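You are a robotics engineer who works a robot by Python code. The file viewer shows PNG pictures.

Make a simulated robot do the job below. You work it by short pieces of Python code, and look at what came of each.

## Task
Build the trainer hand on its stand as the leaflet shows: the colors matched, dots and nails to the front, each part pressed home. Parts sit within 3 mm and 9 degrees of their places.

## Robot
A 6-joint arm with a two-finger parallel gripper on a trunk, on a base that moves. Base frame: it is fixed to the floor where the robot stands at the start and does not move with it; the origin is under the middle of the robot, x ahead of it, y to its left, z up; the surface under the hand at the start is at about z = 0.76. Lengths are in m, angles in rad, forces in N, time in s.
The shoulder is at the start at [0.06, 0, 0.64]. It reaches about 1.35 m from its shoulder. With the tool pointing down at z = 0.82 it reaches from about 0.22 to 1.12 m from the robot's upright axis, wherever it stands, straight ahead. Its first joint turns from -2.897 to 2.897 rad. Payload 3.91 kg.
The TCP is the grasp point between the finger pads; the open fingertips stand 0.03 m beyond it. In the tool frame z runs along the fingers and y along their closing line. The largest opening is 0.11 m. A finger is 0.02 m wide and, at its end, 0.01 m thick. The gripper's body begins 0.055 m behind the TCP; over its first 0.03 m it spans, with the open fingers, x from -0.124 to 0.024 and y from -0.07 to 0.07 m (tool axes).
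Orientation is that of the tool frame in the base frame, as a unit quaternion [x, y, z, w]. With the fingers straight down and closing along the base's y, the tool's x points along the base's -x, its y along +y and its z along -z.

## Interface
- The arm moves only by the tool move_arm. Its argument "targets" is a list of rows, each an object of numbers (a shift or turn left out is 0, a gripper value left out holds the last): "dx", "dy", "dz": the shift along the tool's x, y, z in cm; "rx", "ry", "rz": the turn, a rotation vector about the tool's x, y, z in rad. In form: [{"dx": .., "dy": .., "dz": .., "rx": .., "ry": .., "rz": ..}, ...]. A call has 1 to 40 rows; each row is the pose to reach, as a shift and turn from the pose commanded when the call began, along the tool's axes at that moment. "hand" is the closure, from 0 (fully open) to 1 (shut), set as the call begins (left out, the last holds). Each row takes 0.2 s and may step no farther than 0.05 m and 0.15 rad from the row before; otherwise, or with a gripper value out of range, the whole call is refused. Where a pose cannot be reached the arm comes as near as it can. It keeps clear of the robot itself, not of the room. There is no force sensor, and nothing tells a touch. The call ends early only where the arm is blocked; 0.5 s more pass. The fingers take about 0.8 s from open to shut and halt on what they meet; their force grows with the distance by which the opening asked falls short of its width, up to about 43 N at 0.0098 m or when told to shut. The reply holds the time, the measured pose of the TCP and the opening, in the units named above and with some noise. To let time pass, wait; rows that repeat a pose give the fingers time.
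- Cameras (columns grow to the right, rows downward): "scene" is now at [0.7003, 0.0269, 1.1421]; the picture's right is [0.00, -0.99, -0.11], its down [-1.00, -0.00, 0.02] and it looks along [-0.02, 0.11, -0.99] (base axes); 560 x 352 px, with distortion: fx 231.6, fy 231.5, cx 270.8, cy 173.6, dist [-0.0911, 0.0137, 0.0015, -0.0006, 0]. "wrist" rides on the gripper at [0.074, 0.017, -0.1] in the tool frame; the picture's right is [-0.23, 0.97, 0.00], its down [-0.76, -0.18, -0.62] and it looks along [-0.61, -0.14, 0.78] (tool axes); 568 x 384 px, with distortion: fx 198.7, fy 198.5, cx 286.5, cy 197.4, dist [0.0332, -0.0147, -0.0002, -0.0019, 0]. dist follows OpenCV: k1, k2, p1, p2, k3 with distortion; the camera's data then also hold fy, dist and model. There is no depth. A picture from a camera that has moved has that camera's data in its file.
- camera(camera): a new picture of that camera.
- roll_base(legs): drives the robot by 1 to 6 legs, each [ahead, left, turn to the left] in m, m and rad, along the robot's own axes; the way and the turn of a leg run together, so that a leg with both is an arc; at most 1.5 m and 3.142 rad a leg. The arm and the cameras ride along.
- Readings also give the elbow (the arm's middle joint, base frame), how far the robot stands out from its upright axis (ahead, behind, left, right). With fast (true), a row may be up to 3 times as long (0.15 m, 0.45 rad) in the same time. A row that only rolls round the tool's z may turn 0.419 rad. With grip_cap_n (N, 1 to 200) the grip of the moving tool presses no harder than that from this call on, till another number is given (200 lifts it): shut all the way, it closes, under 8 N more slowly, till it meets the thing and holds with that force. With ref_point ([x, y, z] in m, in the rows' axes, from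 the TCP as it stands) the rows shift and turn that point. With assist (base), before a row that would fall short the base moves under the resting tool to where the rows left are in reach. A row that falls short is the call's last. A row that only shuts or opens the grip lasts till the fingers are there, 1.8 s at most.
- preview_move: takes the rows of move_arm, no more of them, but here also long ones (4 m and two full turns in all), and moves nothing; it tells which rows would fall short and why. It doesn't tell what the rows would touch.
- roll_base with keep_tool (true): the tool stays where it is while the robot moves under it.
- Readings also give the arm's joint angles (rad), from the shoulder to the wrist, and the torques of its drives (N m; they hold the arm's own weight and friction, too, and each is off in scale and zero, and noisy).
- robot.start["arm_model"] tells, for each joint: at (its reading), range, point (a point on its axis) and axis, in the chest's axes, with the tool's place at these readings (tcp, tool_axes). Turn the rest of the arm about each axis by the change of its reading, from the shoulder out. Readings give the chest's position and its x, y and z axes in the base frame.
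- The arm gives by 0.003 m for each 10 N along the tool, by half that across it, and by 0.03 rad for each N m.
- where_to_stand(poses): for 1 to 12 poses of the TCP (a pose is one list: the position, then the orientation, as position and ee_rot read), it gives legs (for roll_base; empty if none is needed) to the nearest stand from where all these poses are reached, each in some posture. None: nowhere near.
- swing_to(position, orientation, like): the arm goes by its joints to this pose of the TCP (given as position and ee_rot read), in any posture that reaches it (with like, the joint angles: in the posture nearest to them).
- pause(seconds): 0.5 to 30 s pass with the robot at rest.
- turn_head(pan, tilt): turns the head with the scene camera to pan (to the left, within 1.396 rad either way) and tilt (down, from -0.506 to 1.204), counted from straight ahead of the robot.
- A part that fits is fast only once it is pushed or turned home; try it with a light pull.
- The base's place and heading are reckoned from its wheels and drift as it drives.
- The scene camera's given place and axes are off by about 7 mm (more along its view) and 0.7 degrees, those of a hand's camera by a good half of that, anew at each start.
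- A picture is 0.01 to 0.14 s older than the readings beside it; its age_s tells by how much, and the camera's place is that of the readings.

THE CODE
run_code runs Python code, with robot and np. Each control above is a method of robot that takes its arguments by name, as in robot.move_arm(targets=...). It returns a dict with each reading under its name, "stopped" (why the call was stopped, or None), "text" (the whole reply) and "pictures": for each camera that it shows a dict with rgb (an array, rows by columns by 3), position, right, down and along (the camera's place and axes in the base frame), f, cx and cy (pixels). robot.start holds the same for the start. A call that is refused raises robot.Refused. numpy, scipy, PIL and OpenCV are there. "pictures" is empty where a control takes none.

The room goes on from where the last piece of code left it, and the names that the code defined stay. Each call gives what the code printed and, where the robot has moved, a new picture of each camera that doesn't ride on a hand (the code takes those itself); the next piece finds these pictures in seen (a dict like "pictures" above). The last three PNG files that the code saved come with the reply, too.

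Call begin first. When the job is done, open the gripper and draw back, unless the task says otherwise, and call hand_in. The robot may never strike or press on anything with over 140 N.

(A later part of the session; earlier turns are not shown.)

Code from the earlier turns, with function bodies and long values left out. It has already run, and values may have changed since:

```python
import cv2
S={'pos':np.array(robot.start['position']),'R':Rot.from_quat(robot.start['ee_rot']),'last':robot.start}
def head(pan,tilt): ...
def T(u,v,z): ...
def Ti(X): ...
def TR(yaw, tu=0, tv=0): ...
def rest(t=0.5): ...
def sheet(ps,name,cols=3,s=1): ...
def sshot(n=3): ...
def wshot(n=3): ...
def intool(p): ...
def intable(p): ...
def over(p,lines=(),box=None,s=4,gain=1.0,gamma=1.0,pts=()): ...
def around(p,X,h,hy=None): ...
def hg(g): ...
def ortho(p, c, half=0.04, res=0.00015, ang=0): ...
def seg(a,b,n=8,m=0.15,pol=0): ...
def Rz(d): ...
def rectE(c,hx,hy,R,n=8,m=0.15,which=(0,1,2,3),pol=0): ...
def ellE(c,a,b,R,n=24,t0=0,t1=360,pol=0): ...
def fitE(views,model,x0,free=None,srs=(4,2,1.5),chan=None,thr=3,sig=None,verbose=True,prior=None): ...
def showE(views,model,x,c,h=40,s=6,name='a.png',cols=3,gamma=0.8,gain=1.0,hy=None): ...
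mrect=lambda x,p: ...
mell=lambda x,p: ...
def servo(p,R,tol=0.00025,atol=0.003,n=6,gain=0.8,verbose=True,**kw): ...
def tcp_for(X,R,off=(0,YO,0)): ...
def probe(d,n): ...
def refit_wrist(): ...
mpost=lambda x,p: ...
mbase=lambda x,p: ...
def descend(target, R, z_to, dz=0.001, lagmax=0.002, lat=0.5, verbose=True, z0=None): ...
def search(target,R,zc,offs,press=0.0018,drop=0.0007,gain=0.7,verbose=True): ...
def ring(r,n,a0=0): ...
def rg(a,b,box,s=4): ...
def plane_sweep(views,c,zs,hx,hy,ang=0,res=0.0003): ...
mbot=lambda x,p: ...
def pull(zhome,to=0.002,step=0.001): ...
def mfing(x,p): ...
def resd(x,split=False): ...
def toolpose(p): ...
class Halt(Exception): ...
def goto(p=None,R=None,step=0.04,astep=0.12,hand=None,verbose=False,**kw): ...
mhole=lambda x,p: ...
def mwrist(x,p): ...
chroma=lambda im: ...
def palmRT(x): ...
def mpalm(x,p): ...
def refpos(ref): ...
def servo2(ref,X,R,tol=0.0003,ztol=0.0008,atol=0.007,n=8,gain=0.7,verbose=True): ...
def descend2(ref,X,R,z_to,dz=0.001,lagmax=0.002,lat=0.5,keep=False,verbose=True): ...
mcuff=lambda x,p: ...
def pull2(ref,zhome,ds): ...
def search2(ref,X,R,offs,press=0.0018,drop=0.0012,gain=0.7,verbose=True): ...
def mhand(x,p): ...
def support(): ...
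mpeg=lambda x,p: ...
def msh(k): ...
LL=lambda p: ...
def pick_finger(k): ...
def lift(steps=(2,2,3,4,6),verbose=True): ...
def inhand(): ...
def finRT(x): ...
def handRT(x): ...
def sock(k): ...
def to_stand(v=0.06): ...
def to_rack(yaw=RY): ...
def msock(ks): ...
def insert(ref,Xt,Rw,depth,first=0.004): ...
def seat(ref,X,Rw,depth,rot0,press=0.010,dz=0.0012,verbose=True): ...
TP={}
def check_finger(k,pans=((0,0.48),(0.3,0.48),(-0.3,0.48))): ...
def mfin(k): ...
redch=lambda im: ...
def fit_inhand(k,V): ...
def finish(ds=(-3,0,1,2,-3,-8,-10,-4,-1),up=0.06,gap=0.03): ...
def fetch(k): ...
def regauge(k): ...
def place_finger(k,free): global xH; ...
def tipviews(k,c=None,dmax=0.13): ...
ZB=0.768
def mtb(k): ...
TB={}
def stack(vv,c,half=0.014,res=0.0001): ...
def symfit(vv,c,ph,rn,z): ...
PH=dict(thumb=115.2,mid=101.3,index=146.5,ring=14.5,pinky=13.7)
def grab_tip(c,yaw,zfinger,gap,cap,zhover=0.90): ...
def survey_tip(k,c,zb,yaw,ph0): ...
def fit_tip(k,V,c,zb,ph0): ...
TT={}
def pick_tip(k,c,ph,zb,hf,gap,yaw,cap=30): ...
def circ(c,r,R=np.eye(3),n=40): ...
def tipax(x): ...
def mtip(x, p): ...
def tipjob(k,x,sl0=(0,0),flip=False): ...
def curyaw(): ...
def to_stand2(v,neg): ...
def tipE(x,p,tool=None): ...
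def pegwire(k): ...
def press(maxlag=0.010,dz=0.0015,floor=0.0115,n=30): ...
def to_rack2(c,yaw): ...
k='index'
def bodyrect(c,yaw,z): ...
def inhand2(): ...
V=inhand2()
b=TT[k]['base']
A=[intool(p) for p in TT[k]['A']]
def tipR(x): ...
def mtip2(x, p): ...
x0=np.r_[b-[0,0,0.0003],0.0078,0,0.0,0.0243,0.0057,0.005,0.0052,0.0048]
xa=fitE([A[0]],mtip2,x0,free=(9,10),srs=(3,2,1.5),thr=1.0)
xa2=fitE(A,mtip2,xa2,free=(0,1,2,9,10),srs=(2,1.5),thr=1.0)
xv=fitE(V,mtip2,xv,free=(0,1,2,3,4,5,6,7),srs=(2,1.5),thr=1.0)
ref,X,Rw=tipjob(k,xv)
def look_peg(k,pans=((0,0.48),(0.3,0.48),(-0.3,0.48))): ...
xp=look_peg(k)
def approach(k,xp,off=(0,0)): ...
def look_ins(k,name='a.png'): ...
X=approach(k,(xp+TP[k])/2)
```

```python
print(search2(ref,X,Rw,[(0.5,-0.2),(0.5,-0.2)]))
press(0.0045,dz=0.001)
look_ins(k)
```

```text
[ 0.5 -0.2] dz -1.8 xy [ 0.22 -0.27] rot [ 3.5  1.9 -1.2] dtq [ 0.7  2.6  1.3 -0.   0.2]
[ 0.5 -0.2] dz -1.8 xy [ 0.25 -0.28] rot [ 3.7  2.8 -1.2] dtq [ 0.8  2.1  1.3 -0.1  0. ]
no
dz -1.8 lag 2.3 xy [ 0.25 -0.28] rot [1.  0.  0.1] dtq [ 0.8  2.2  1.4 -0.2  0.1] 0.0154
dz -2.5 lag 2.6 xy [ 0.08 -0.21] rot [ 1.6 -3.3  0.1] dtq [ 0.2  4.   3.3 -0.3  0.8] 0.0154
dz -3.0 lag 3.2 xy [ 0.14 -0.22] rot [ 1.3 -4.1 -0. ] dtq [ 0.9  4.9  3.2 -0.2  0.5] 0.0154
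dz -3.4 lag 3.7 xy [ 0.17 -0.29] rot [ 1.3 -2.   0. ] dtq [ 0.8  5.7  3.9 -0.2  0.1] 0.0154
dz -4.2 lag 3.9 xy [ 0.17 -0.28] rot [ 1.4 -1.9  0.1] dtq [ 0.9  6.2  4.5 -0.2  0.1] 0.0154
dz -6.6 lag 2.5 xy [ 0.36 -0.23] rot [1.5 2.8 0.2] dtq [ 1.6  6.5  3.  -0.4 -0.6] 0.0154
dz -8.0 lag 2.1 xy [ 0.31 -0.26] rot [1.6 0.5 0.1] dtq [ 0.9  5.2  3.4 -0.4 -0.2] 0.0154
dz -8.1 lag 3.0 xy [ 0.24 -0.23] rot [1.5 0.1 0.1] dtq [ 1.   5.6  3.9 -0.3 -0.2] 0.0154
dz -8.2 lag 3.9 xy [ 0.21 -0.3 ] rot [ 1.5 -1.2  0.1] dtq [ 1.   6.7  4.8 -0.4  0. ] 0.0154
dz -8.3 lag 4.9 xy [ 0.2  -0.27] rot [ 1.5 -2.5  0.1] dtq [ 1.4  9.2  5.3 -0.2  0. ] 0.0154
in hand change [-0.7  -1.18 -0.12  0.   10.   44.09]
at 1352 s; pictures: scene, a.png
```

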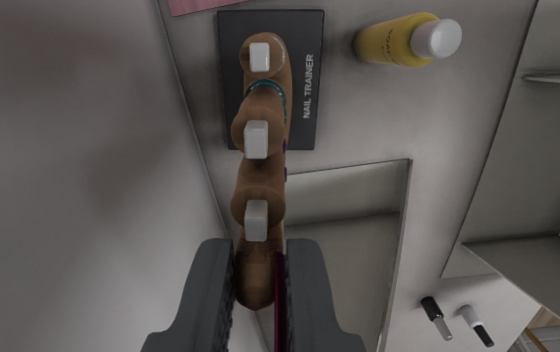

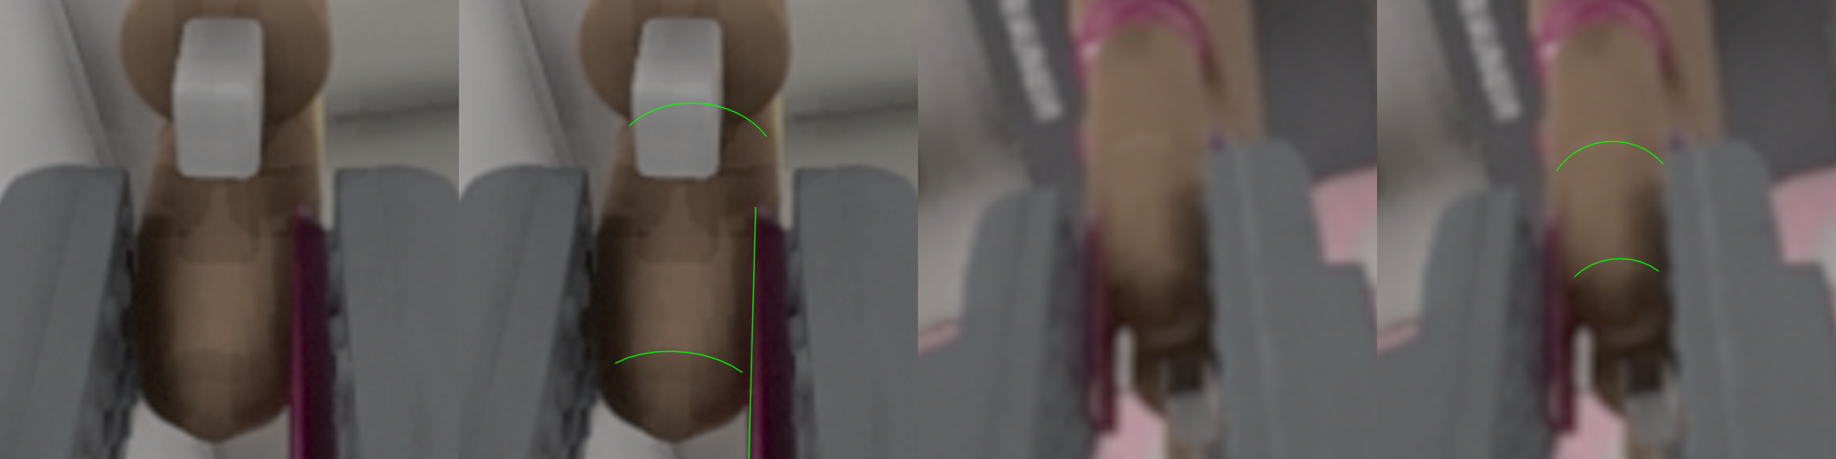

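```python
press(0.0092)
finish(up=0.075,gap=0.030)
def look_done(k,name='a.png'):
    rest(); Vs=[intable(sshot())]
    for pn in (0.4,-0.4): head(pn,0.48); rest(); Vs.append(intable(sshot()))
    head(0,0.48); Vs.append(intable(wshot()))
    sheet([over(p,(),around(p,TP[k][:3]+[0,0,0.005],55),4,gamma=0.7) for p in Vs],name,4); return Vs
Vd=look_done(k)
```

```text
dz -8.4 lag 6.3 xy [ 0.14 -0.22] rot [ 1.4 -4.2 -0. ] dtq [-0.3 12.1  8.4 -0.1  0.2] 0.0154
dz -8.4 lag 7.7 xy [ 0.08 -0.17] rot [-0.1 -5.3 -0.3] dtq [ 0.5 14.7 10.   0.   0.6] 0.0154
dz -8.5 lag 9.2 xy [ 0.1  -0.09] rot [-0.6 -6.4 -0.5] dtq [-1.1 15.9 11.1  0.3  0.4] 0.0154
dz -8.6 lag 10.6 xy [ 0.14 -0.01] rot [-1.3 -7.8 -0.6] dtq [-1.2 20.1 12.6  0.4  0.4] 0.0154
pull -3.0 rise -0.42 [-1.2  8.4  4.6]
pull 0.0 rise -0.35 [-1.7  2.5  0.2]
pull 1.0 rise -0.26 [-1.9  1.  -0.9]
pull 2.0 rise -0.20 [-1.7 -0.8 -2. ]
pull -3.0 rise -0.16 [0.2 5.8 2.6]
pull -8.0 rise -0.38 [ 0.9 15.   9.4]
pull -10.0 rise -0.49 [-0.2 19.3 11.6]
pull -4.0 rise -0.46 [1.  9.8 6. ]
pull -1.0 rise -0.32 [ 0.8  2.6 -0.1]
gap 0.0304 None
at 1368 s; pictures: scene, a.png
```

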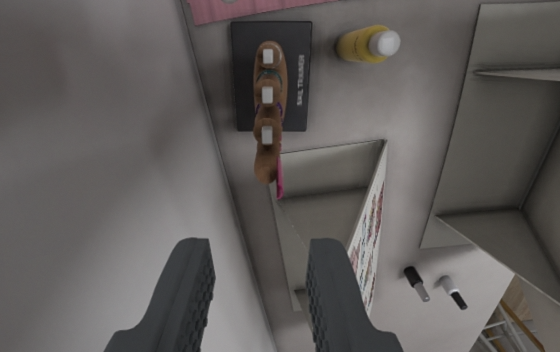

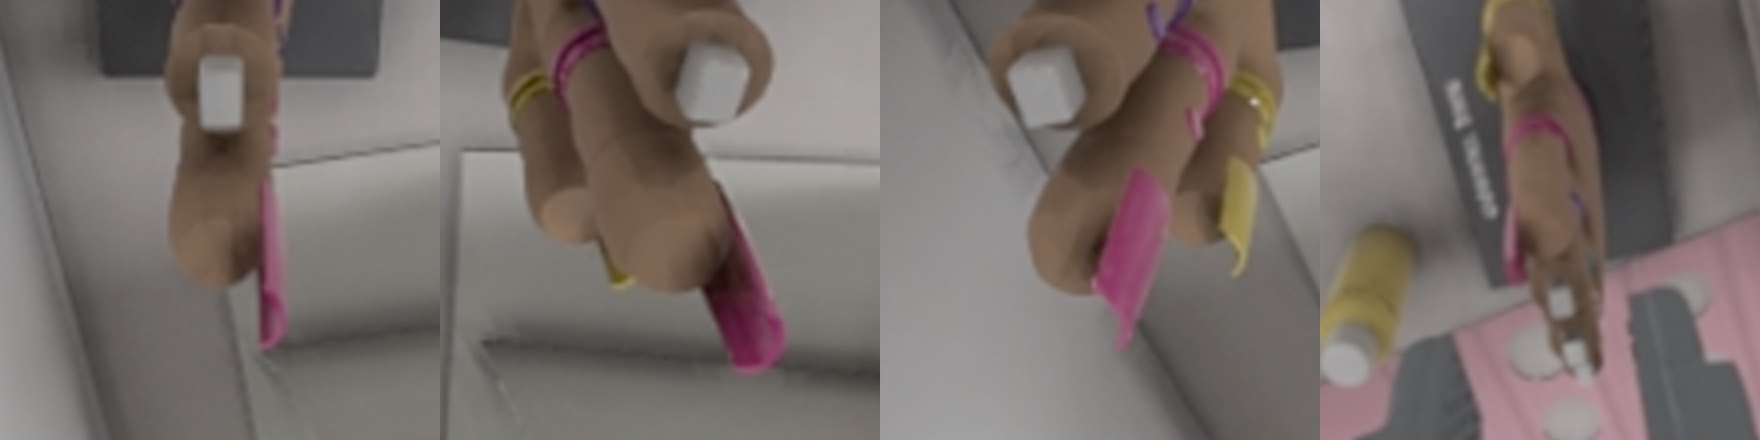

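```python
k='ring'; c=TB[k]; yaw=PH[k]+90; print(c,PH[k],yaw)
to_rack2(c,yaw)
goto(T(c[0],c[1],0.90),step=0.02); rest()
def look_tip(k):
    Vi=[]
    for pn,tl in ((0,0.48),(0.35,0.48),(-0.35,0.48)): head(pn,tl); rest(); Vi.append(intable(sshot()))
    head(0,0.48); Vi.append(intable(wshot()))
    xi=fitE(Vi,mtb(k),TB[k],free=(0,1),srs=(2,1.2)); print((xi-TB[k])*1000)
    n=Rz(PH[k])[:,0]; ln=np.array([xi[:3]+[0,0,0.041],xi[:3]+[0,0,0.041]+n*0.012])
    sheet([over(p,[e[0] for e in mtb(k)(xi,p)]+[ln],around(p,xi[:3]+[0,0,0.02],40),5,gamma=0.7) for p in Vi],'b.png',4)
    return xi,Vi
xi,Vi=look_tip(k)
```

```text
[ 0.5486 -0.5783  0.7683  0.0078] 14.5 104.5
fit [0.54866, -0.57839, 0.7683, 0.0078] 
  sd [5e-05, 5e-05] 
  n [16, 16, 16, 7] med [0.04, 0.07, 0.04, 0.24]
[ 0.0941 -0.0646  0.      0.    ]
at 1388 s; pictures: scene, b.png
```

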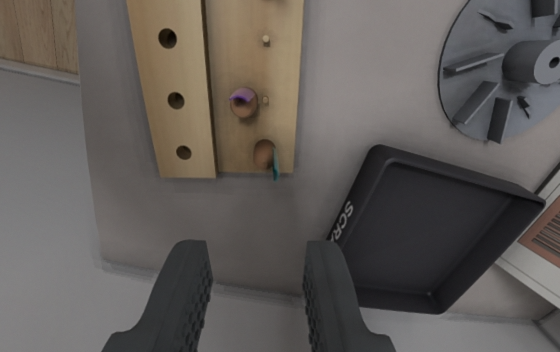

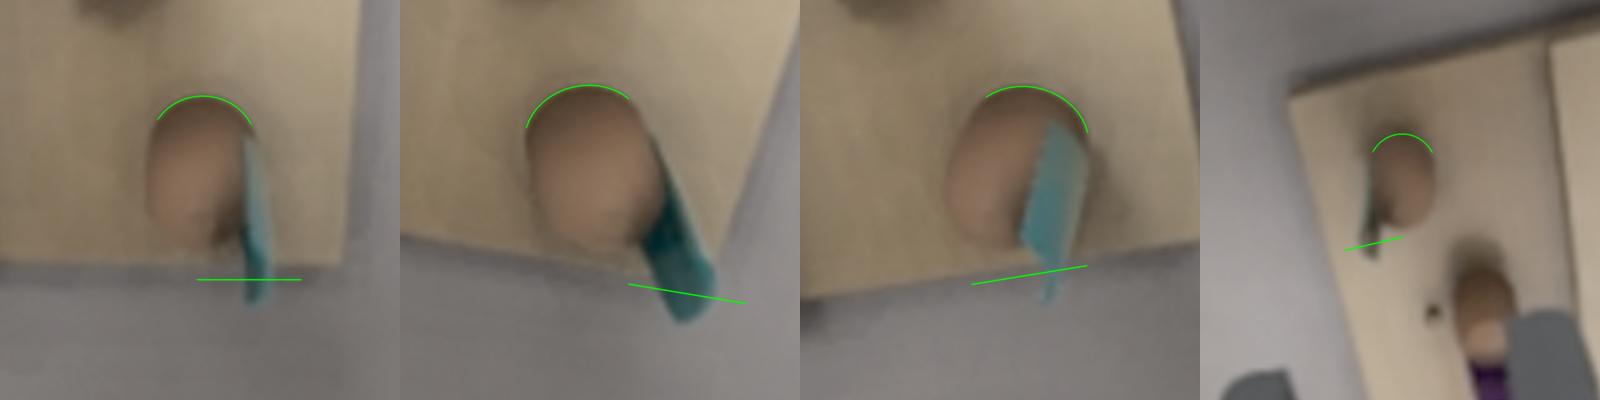

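```python
pick_tip(k,xi,14.1,ZB,0.008,0.029,104.1,cap=30)
lift((2,2,3,4,6))
goto(S['pos']+[0,0,0.085],step=0.015)
V=inhand2(); TT[k]['V']=V; print(S['last']['finger_gap'])
def fit_inhand(k,r,name='b.png'):
    V=TT[k]['V']; b=TT[k]['base']; A=[intool(p) for p in TT[k]['A']]; f=r/0.00795
    x0=np.r_[b-[0,0,0.0002],r,0,0.0,0.025,0.0063*f,0.005*f,0.0058*f,0.0053*f]
    xa=fitE(A,mtip2,x0,free=(0,1,2,9,10),srs=(3,2,1.5),thr=1.0,verbose=False)
    xv=xa.copy(); xv[2]-=0.0006; xv[1]-=0.0002; xv[5]=0.025
    xv=fitE(V,mtip2,xv,free=(0,1,2,3,4,5,6,7),srs=(3,2,1.5),thr=1.0)
    xa[[3,6,7]]=xv[[3,6,7]]
    xa=fitE(A,mtip2,xa,free=(0,1,2,9,10),srs=(2,1.5),thr=1.0)
    xv[8:]=xa[8:]
    xv=fitE(V,mtip2,xv,free=(0,1,2,3,4,5,6,7),srs=(2,1.5),thr=1.0)
    sheet([over(p,[e[0] for e in mtip2(xx,p)],around(p,b-[0,0,0.018],62),4,gamma=0.65) for p,xx in zip(V+A,[xv]*4+[xa]*2)],name,3)
    return xv
xv=fit_inhand(k,0.0078)
```

```text
servo err [-0.16  0.05 -0.29] [-3.2  3.6  1.2] 2
  servo err [-0.17  0.05 -0.2 ] [-3.1  3.7  1.1] 4
gap 0.0147 None
dtq [-0.05 -0.01  0.02  0.97  0.05 -0.05 -0.01]
base [-0.      0.0007  0.0382] R [-0.0018 -3.1395  0.0069]
[0.3 0.  1.4] lag -0.6 [-0.  -0.8 -1.1]
[-0.   0.6  4.2] lag 0.2 [-0.2  0.1 -0.9]
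[0.2 0.6 6.7] lag -0.3 [ 0.1 -0.3 -0.9]
[-0.5  0.4 11.2] lag 0.2 [ 0.4  0.5 -1.1]
[-1.  -0.1 17. ] lag -0.0 [-0.3  0.3 -1.2]
0.0147
fit [-0.00035, -0.0001, 0.03742, 0.00763, -0.03435, 0.01863, 0.02718, 0.00724, 0.00491, 0.00501, 0.00547] 
  sd [6e-05, 5e-05, 0.00016, 0.0001, 0.00668, 0.00352, 0.0004, 0.00039] 
  n [32, 20, 15, 23] med [0.24, 0.07, 0.06, 0.09]
fit [-0.0009, 0.00058, 0.0373, 0.00763, 0.0, 0.0, 0.02718, 0.00724, 0.00491, 0.00506, 0.00551] 
  sd [0.0001, 8e-05, 0.00013, 0.0001, 0.0001] 
  n [37, 17] med [0.13, 0.42]
fit [-0.00033, -0.00013, 0.03739, 0.00764, -0.04005, 0.02387, 0.02807, 0.0083, 0.00491, 0.00506, 0.00551] 
  sd [6e-05, 5e-05, 0.00017, 0.0001, 0.00539, 0.00364, 0.0004, 0.00034] 
  n [34, 19, 16, 25] med [0.24, 0.05, 0.05, 0.09]
at 1411 s; pictures: scene, a.png, b.png
```

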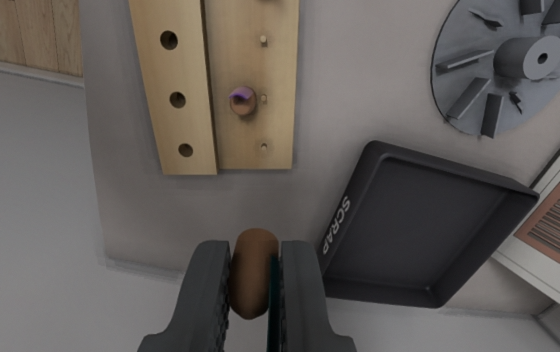

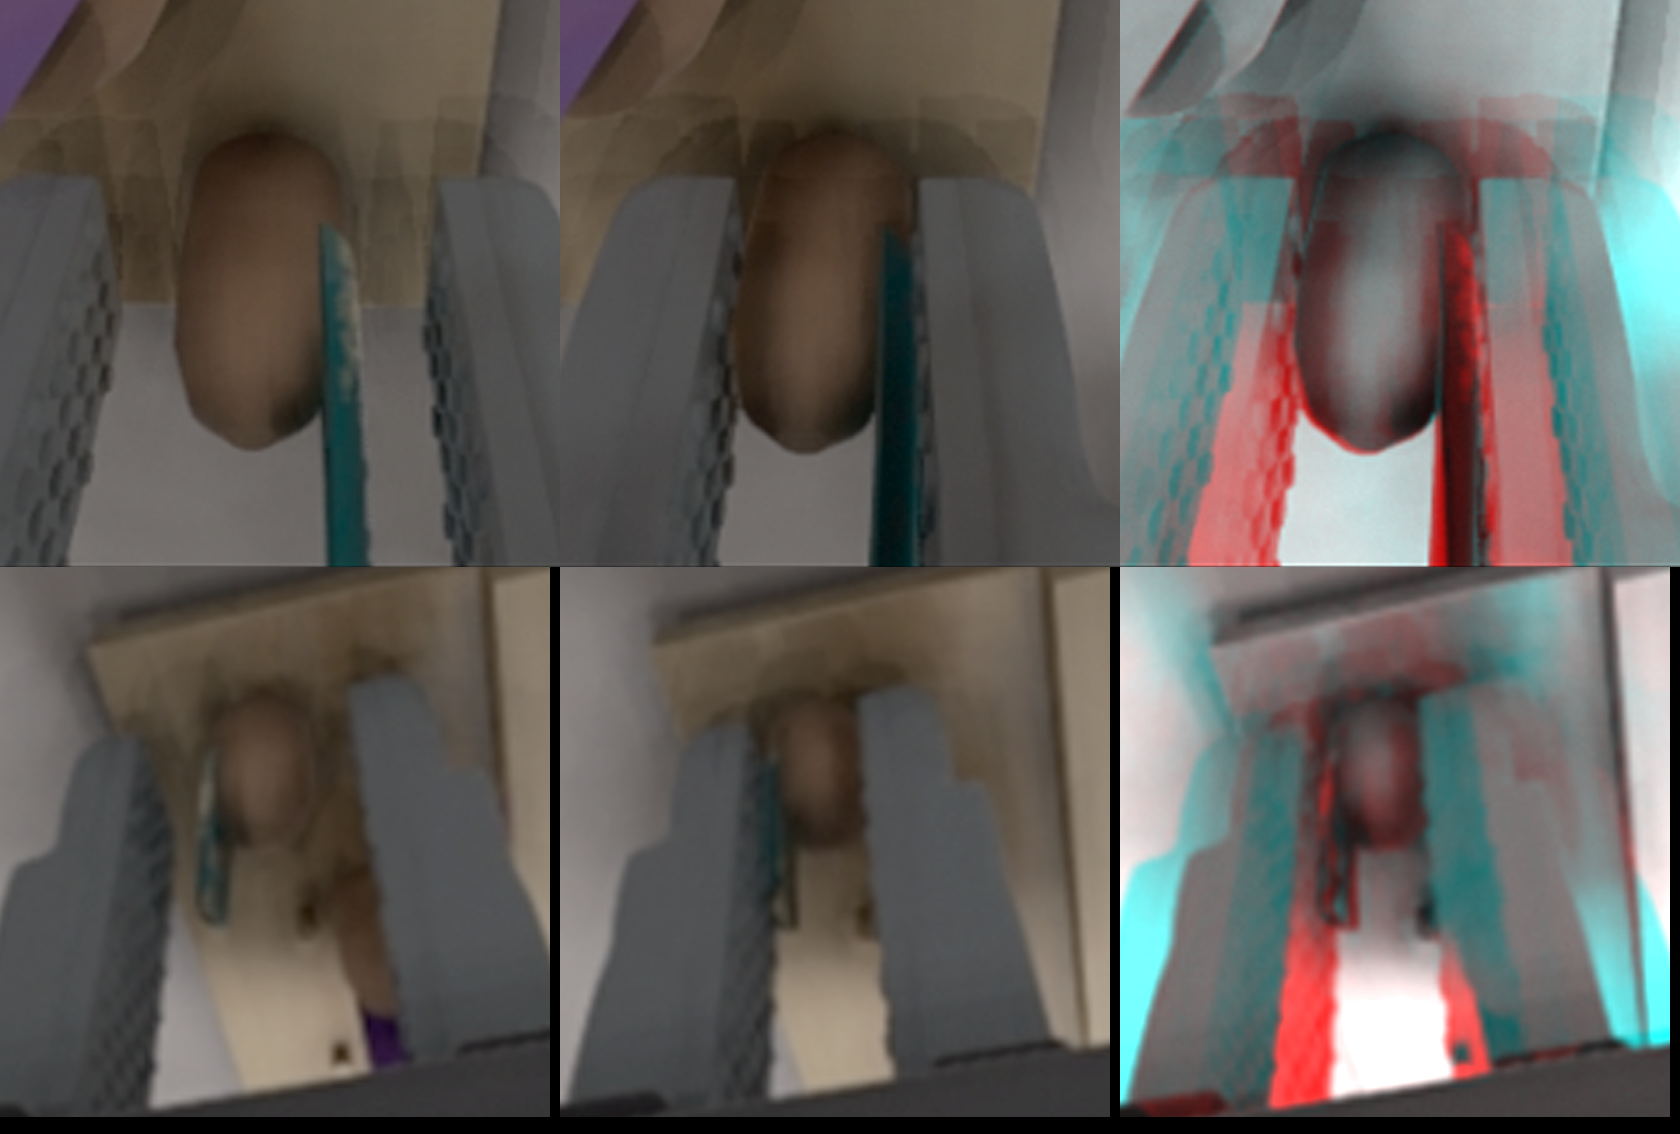

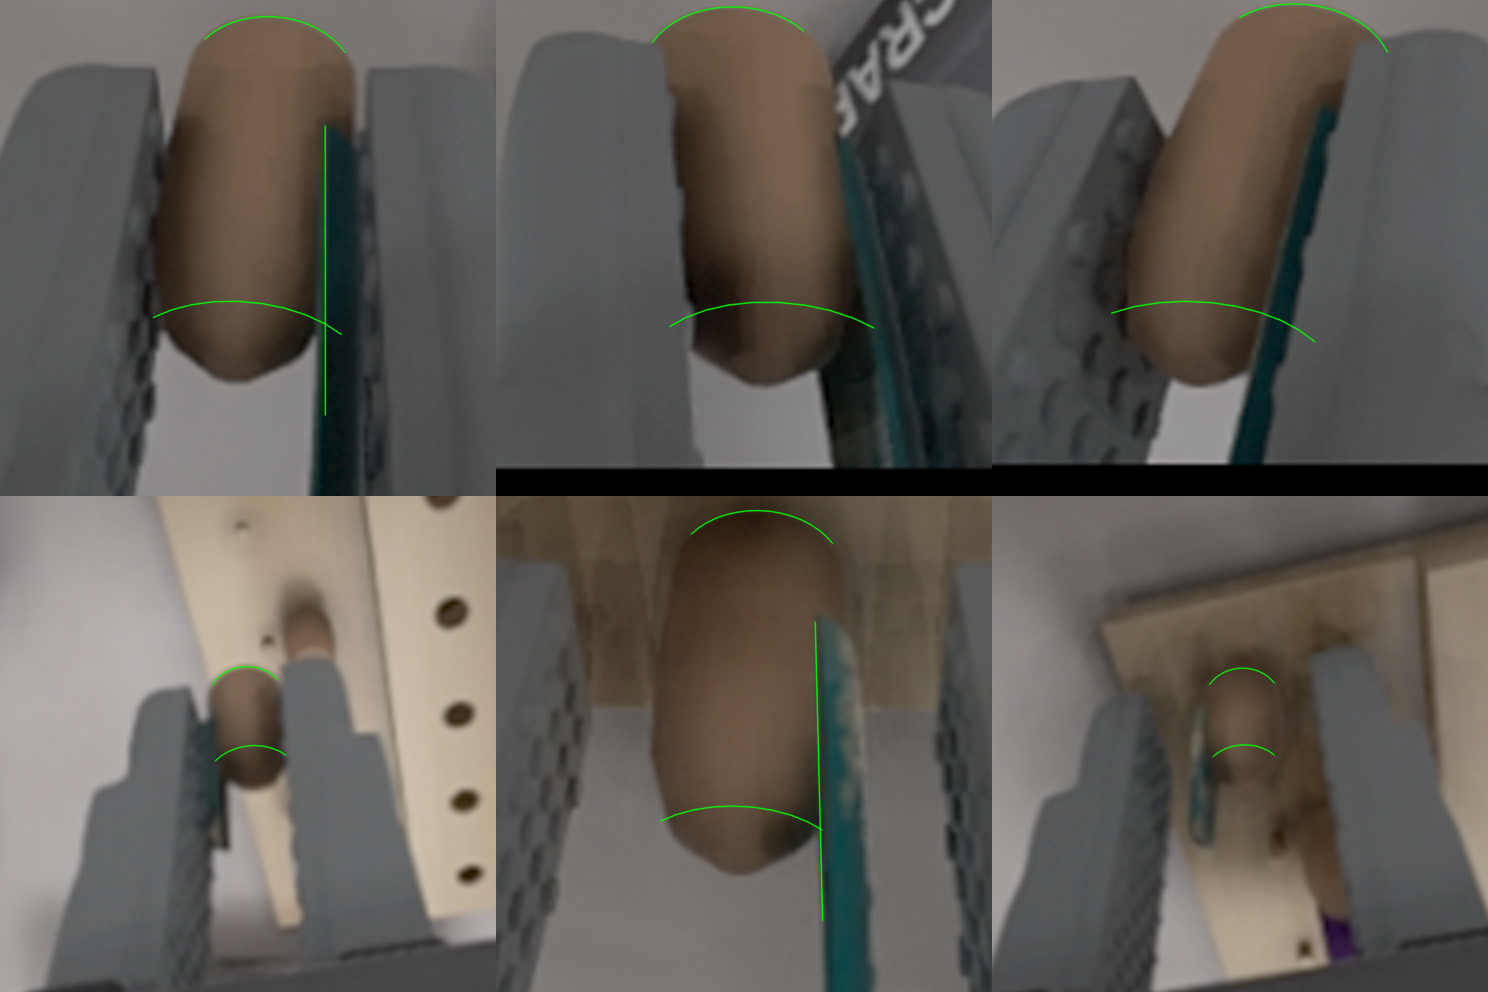

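```python
def mtip3(x,p):
    R=tipR(x); v=R.T@(p['position']-x[:3]); az=np.degrees(np.arctan2(v[1],v[0]))
    E=ellE(x[:3],x[3],x[3],R,20,az-55,az+55); s=np.sign(v[0])
    if p['cam']=='scene' and -0.012<p['position'][1]<0.01:
        E+=[seg(x[:3]+R@[s*x[8],-x[9],0.011],x[:3]+R@[s*x[8],-x[10],0.038],24,0.0)]
    return E
def fit_inhand(k,r,name='b.png',sl=0.04):
    V=TT[k]['V']; b=TT[k]['base']; A=[intool(p) for p in TT[k]['A']]; f=r/0.00795
    up=TT[k]['R'][:,2]
    x0=np.r_[b,r,up[0],up[1],0.025,0.0063*f,0.005*f,0.0054*f,0.0054*f]
    xa=fitE(A[:1],mtip3,x0,free=(9,10),srs=(4,2,1.5),thr=1.0)
    xv=xa.copy(); xv[2]-=0.0006; xv[1]-=0.0005; xv[5]=sl
    xv=fitE(V,mtip3,xv,free=(0,1,2,3,5),srs=(3,2,1.5),thr=1.0)
    sheet([over(p,[e[0] for e in mtip3(xx,p)],around(p,b-[0,0,0.018],62),4,gamma=0.65) for p,xx in zip(V+A,[xv]*4+[xa]*2)],name,3)
    return xv
xv=fit_inhand(k,0.0077)
```

```text
fit [-1e-05, 0.00072, 0.03819, 0.0077, -0.00212, -0.00437, 0.025, 0.0061, 0.00484, 0.00517, 0.00558] 
  sd [5e-05, 4e-05] 
  n [40] med [0.12]
fit [-0.00044, -0.00026, 0.0377, 0.00749, -0.00212, 0.04897, 0.025, 0.0061, 0.00484, 0.00517, 0.00558] 
  sd [5e-05, 4e-05, 0.00015, 9e-05, 0.0018] 
  n [42, 20, 18, 20] med [0.22, 0.05, 0.06, 0.02]
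at 1411 s; pictures: b.png
```

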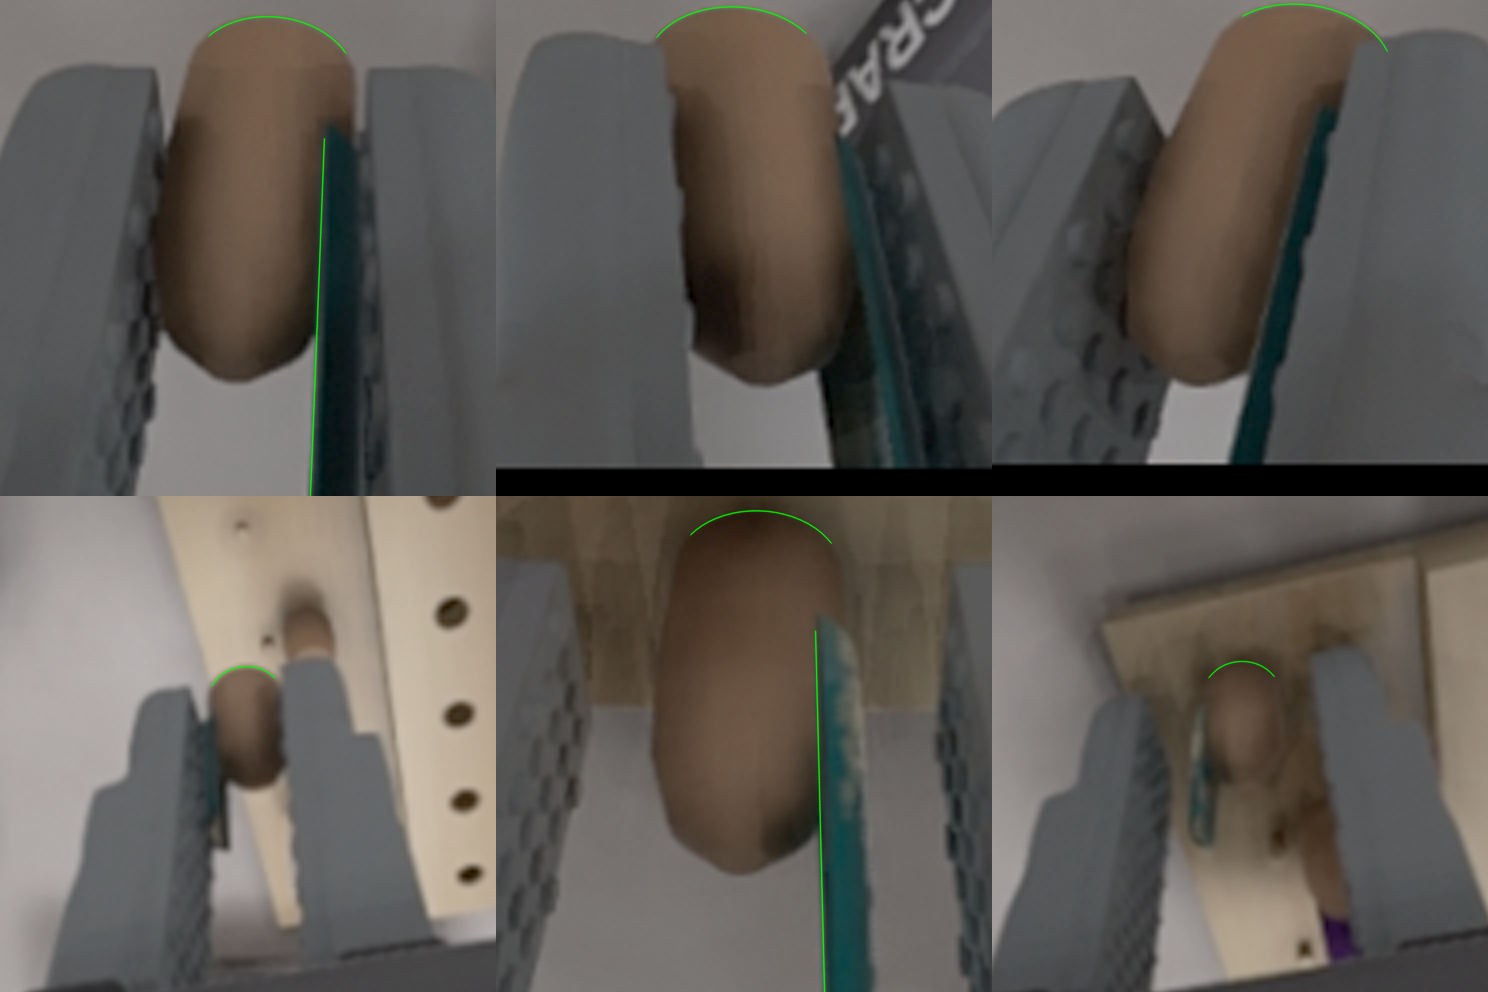

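```python
mtip2=mtip3
TT[k]['x']=xv.copy(); xu=xv.copy(); xu[0]=-0.00015
ref,X,Rw=tipjob(k,xu)
to_stand2(TP[k][1],False)
servo2(ref,X+[0,0,0.05],Rw,tol=0.001,n=3)
goto(S['pos']+[0,0,-0.025],step=0.01); rest()
xp=look_peg(k)
assert np.abs(xp-TP[k])[:2].max()<0.0006
X=approach(k,(xp+TP[k])/2)
def look_ins(k,name='b.png'):
    s=sshot(); w=wshot(); x=TT[k]['x']; out=[]
    for p,h,sc in ((s,60,4.5),(w,36,7.5)):
        q=intool(p); bx=around(q,x[:3]-[0,0,0.008],h)
        out+=[over(q,(),bx,sc,gamma=0.65),over(q,[e[0] for e in mtip3(x,q)],bx,sc,gamma=0.65)]
    sheet(out,name,4,0.85)
look_ins(k)
```

```text
servo err [ 0.51  0.26 -0.02] [ 0.  -3.7 -2.9] 2
fit [0.92167, 0.05144, 0.9689, 82.16399, 0.0039, 0.0027] 
  sd [5e-05, 6e-05, 1.51737] 
  n [21, 20, 19] med [0.38, 0.13, 0.26]
peg off [-0.04 -0.15  0.  ] 82.1639926123927
  servo err [ 0.02 -0.29  0.28] [ 0.1 -3.7 -2.8] 2
  servo err [ 0.5  -0.44 -0.62] [ 0.1 -3.7 -2.9] 10
dz 1.8 lag 0.2 xy [-0.35 -0.75] rot [0.1 3.6 2.9] dtq [ 0.1 -0.4  0.3  0.  -0.1] 0.0147
dz 1.2 lag 0.6 xy [-0.02 -0.04] rot [-0.2  3.8  2.9] dtq [-0.2  0.   0.  -0.1 -0. ] 0.0147
dz -0.2 lag 0.1 xy [0.25 0.15] rot [0.6 3.4 3.1] dtq [ 1.  -0.3  0.4 -0.2  0. ] 0.0147
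dz -1.3 lag 0.1 xy [0.32 0.15] rot [1.  3.7 3. ] dtq [ 1.   1.1  1.  -0.2 -0. ] 0.0147
dz -1.9 lag 0.5 xy [0.03 0.11] rot [2.7 0.8 3.3] dtq [ 2.5  1.9  2.  -0.5  1. ] 0.0147
dz -1.9 lag 1.5 xy [0.04 0.09] rot [ 3.4 -1.   3.2] dtq [ 1.2  1.6  2.8 -0.6  0.9] 0.0147
dz -2.0 lag 2.4 xy [-0.03  0.16] rot [ 2.3 -2.   3. ] dtq [ 1.2  2.   3.1 -0.4  1. ] 0.0147
lag
at 1451 s; pictures: scene, a.png, b.png
```

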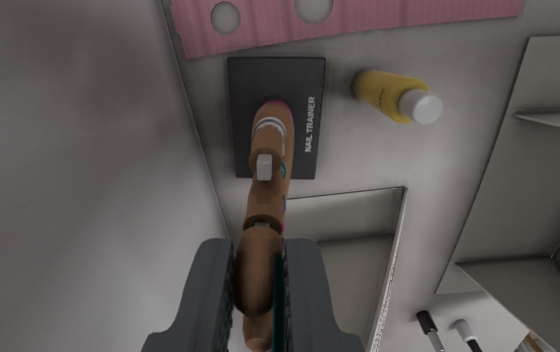

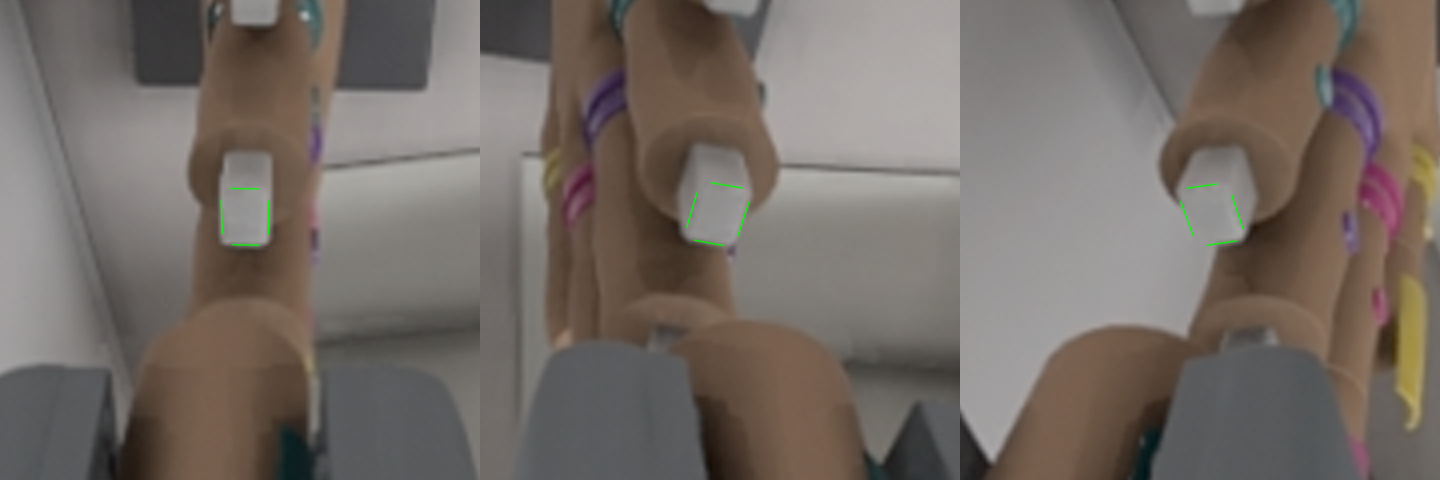

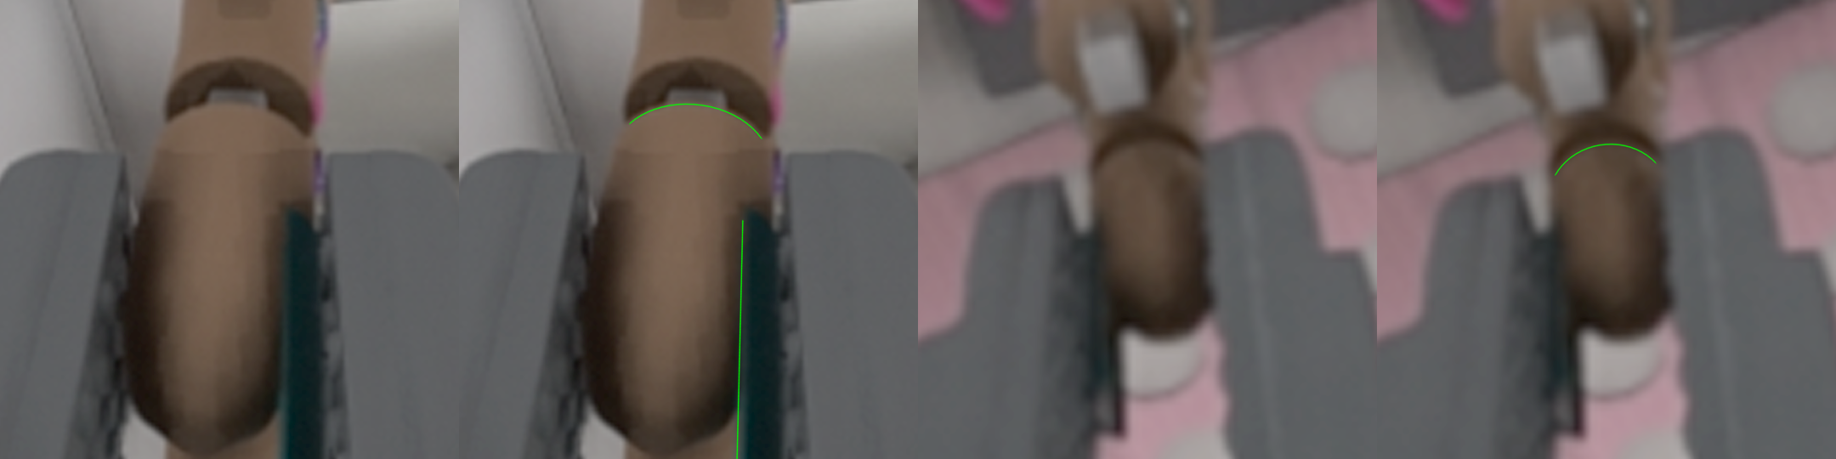

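```python
print(search2(ref,X,Rw,[(0.45,0.35),(0.4,0.35)]))
press(0.0048,dz=0.001)
look_ins(k)
```

```text
[0.45 0.35] dz -2.0 xy [-0.04  0.16] rot [ 2.2 -2.1  3. ] dtq [ 1.3  1.8  3.1 -0.4  1. ]
[0.4  0.35] dz -2.0 xy [0.11 0.17] rot [ 1.9 -1.1  3. ] dtq [ 0.8  2.4  2.4 -0.4  0.5]
no
dz -2.4 lag 2.4 xy [0.19 0.15] rot [ 1.2 -2.5 -0. ] dtq [-0.   3.7  2.5 -0.1  0.2] 0.0147
dz -2.8 lag 2.9 xy [0.25 0.38] rot [-0.9 -1.3 -0.4] dtq [-1.2  5.   2.9  0.2  0. ] 0.0147
dz -4.0 lag 2.8 xy [0.25 0.38] rot [-2.3 -0.9 -0.4] dtq [-1.8  5.3  3.7  0.4 -0. ] 0.0147
dz -4.1 lag 3.6 xy [0.37 0.42] rot [-2.7 -0.7 -0.4] dtq [-1.3  7.2  3.3  0.5 -0.2] 0.0147
dz -6.6 lag 2.2 xy [0.52 0.38] rot [-2.4  4.3 -0.3] dtq [-1.1  6.5  2.5  0.4 -1. ] 0.0147
dz -7.2 lag 2.6 xy [0.37 0.27] rot [-0.9  2.   0. ] dtq [ 0.3  5.6  2.8  0.1 -0. ] 0.0147
dz -8.3 lag 2.5 xy [0.44 0.32] rot [-1.   3.2 -0.3] dtq [-0.5  6.6  2.9  0.2 -0.7] 0.0147
dz -8.4 lag 3.4 xy [0.4  0.24] rot [-0.9  3.2 -0.2] dtq [ 0.8  6.7  3.2  0.1 -0.8] 0.0147
dz -8.4 lag 4.4 xy [0.4  0.24] rot [0.5 2.7 0.1] dtq [ 1.1  7.2  3.9 -0.1 -0.6] 0.0147
dz -8.5 lag 5.2 xy [0.44 0.17] rot [0.8 1.5 0.2] dtq [ 1.5  8.9  5.3 -0.2 -0.5] 0.0147
at 1456 s; pictures: scene, b.png
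```

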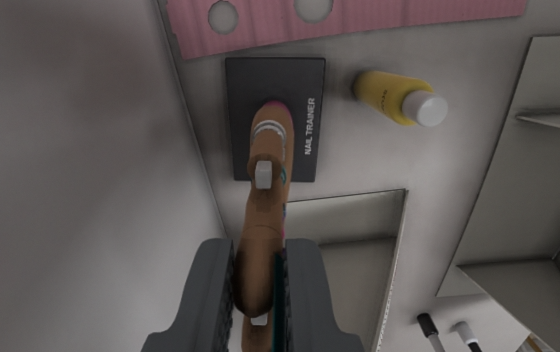

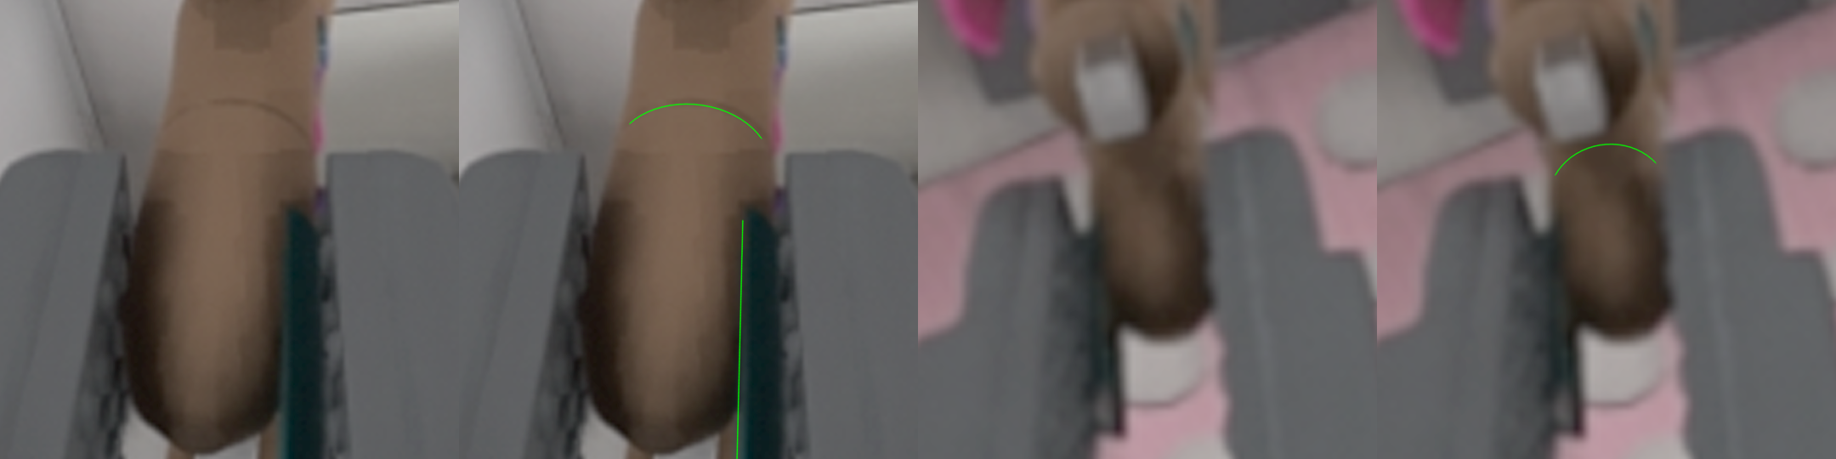

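```python
press(0.0092)
look_ins(k)
finish(up=0.075,gap=0.030)
Vd=look_done(k)
```

```text
dz -8.6 lag 6.7 xy [0.37 0.16] rot [ 1.3 -0.5  0.1] dtq [ 0.4 12.6  7.4 -0.2 -0.3] 0.0147
dz -8.8 lag 8.0 xy [0.38 0.2 ] rot [-0.  -1.5 -0.1] dtq [ 1.4 15.4  9.2 -0.1 -0.2] 0.0147
dz -10.3 lag 8.0 xy [0.43 0.4 ] rot [-0.7 -4.  -0.2] dtq [-1.  15.2  9.7  0.2  0.3] 0.0148
dz -12.1 lag 7.7 xy [0.25 0.23] rot [ 0.  -5.7  0.1] dtq [ 0.1 14.8 10.1  0.1  0.5] 0.0148
pull -3.0 rise 0.04 [-0.8  7.   3.7]
pull 0.0 rise 0.14 [ 1.   1.4 -0.1]
pull 1.0 rise 0.14 [ 0.6 -0.   0.1]
pull 2.0 rise 0.25 [ 0.8 -0.5 -1.6]
pull -3.0 rise 0.23 [0.9 3.9 2.7]
pull -8.0 rise 0.06 [ 1.5 13.9  8.1]
pull -10.0 rise -0.03 [ 1.5 16.9 10.4]
pull -4.0 rise -0.32 [1.7 9.1 3.6]
pull -1.0 rise -0.17 [1.8 3.4 0.1]
gap 0.0304 None
at 1471 s; pictures: scene, b.png, a.png
```

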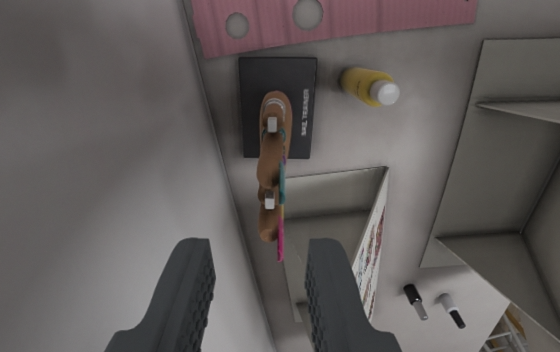

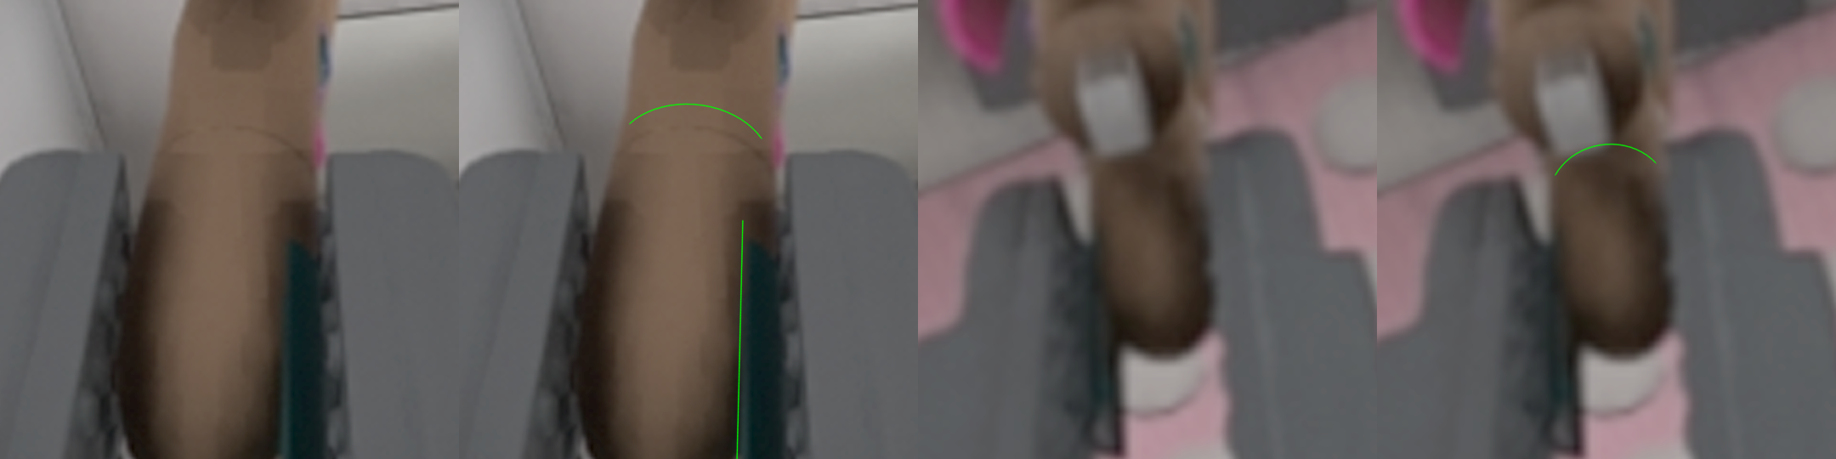

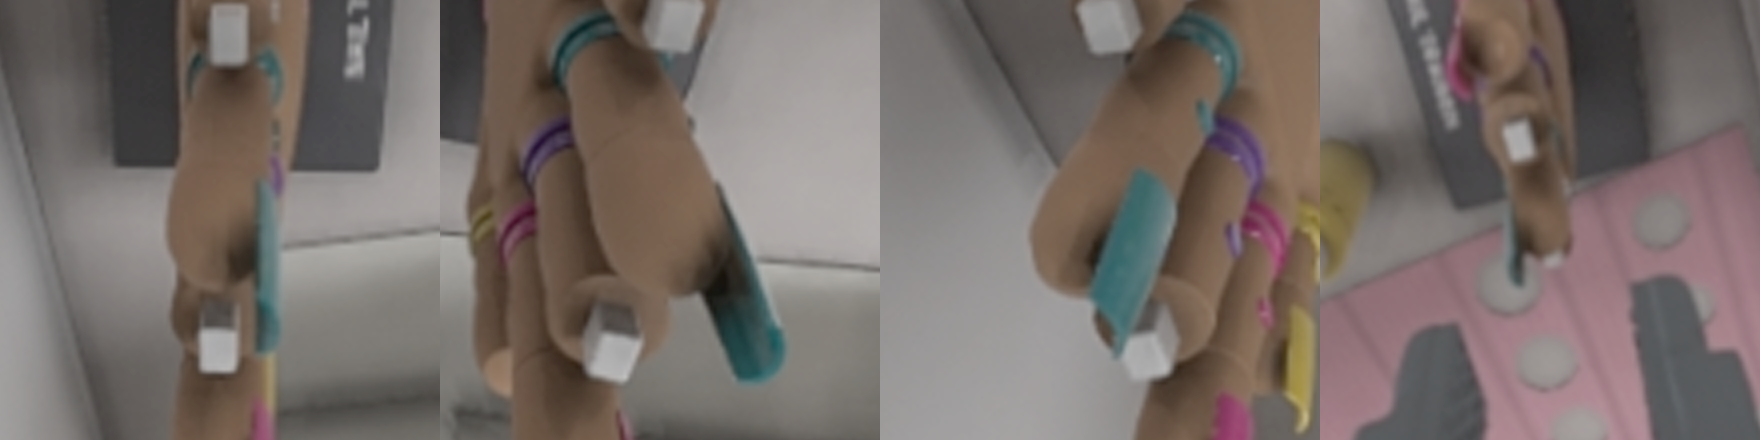

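```python
k='mid'; c=TB[k]; yaw=PH[k]+90-360; print(c,PH[k],yaw)
to_rack2(c,yaw)
goto(T(c[0],c[1],0.90),step=0.02); rest()
xi,Vi=look_tip(k)
p1,xx,cc_,im=symfit(Vi[:3],xi[:2],PH[k],xi[3]+0.0007,ZB+0.0412); print(p1,xx,cc_)
```

```text
[ 0.5275 -0.5471  0.7683  0.0084] 101.3 -168.7
fit [0.52813, -0.54684, 0.7683, 0.00835] 
  sd [4e-05, 6e-05] 
  n [14, 12, 16, 9] med [0.08, 0.08, 0.03, 0.04]
[0.5816 0.2549 0.     0.    ]
104.55 [105.2334  -0.1069] 0.7453311573631248
at 1489 s; pictures: scene, b.png
```

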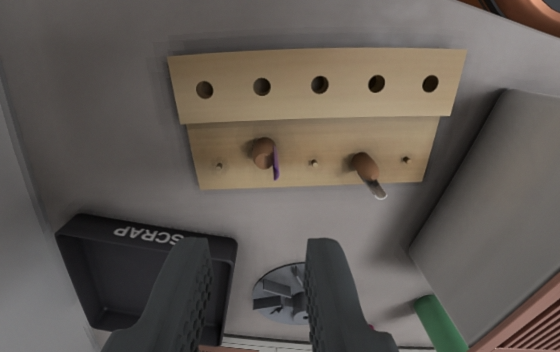

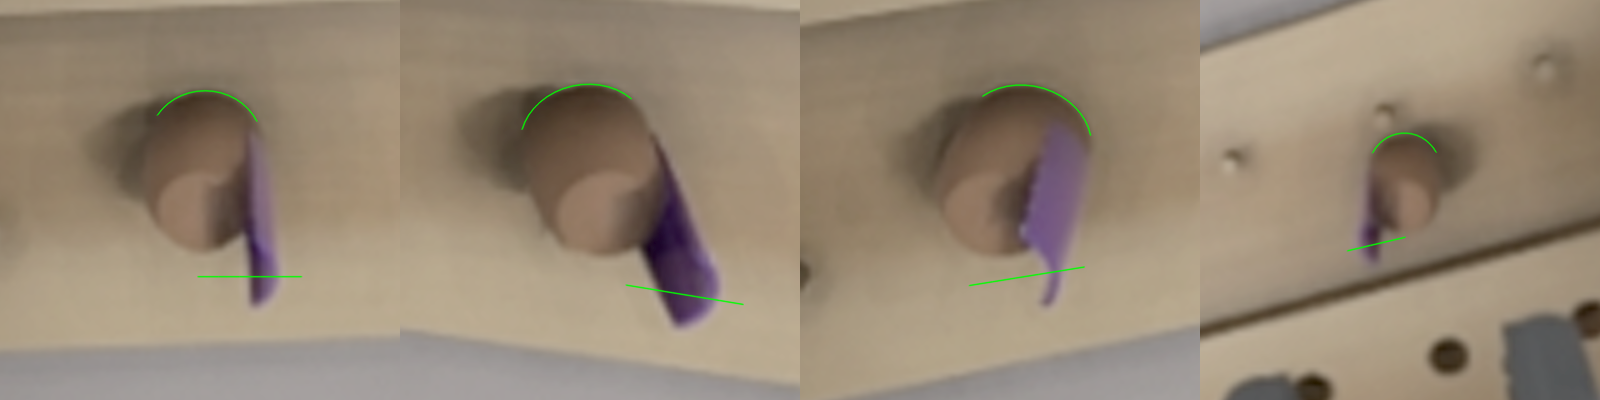

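```python
Vm=survey_tip(k,xi,ZB,yaw,PH[k])
goto(T(xi[0],xi[1],0.90),TR(-78.7))
Vm2=survey_tip(k,xi,ZB,-78.7,PH[k])
xm,pm,xxm=fit_tip(k,Vm+Vm2+Vi,xi,ZB,102.5)
for vv in (Vm,Vm2):
    r=symfit([p for p in vv if p['cam']=='scene'],xm[:2],102.5,xm[3]+0.0007,ZB+0.0412); print(r[:3])
ims=[]
for z in (0.0402,0.0412,0.0422):
    st=stack([p for p in Vm+Vm2 if p['cam']=='scene'],[*xm[:2],ZB+z],0.016).mean(0); im=np.ascontiguousarray(np.clip(st*1.5,0,255).astype(np.uint8))
    im=cv2.warpAffine(im,cv2.getRotationMatrix2D((159.5,159.5),-102.5,1),(320,320),flags=cv2.INTER_CUBIC); im=cv2.resize(im,None,fx=1.8,fy=1.8,interpolation=cv2.INTER_CUBIC)
    for yy in range(100,260,40): cv2.line(im,(0,yy),(575,yy),(0,255,0),1)
    cv2.line(im,(288,0),(288,575),(0,255,0),1); ims.append(dict(rgb=im))
sheet(ims,'a.png',3)
```

```text
fit [0.52809, -0.54687, 0.7683, 0.00835] 
  sd [2e-05, 3e-05] 
  n [15, 13, 16, 13, 12, 16, 12, 6, 8, 11, 13, 11, 11, 16, 14, 12, 16, 9] med [0.04, 0.18, 0.15, 0.06, 0.13, 0.08, 0.39, 0.21, 0.33, 0.13, 0.15, 0.17, 0.15, 0.24, 0.05, 0.12, 0.05, 0.09]
nail 102.75 [104.64  -0.18] 0.888
(np.float64(102.75), array([104.0636,  -0.1106]), np.float64(0.7648926884104482))
(np.float64(102.0), array([102.9584,  -0.0964]), np.float64(0.9253555550099909))
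at 1521 s; pictures: scene, b.png, a.png
```

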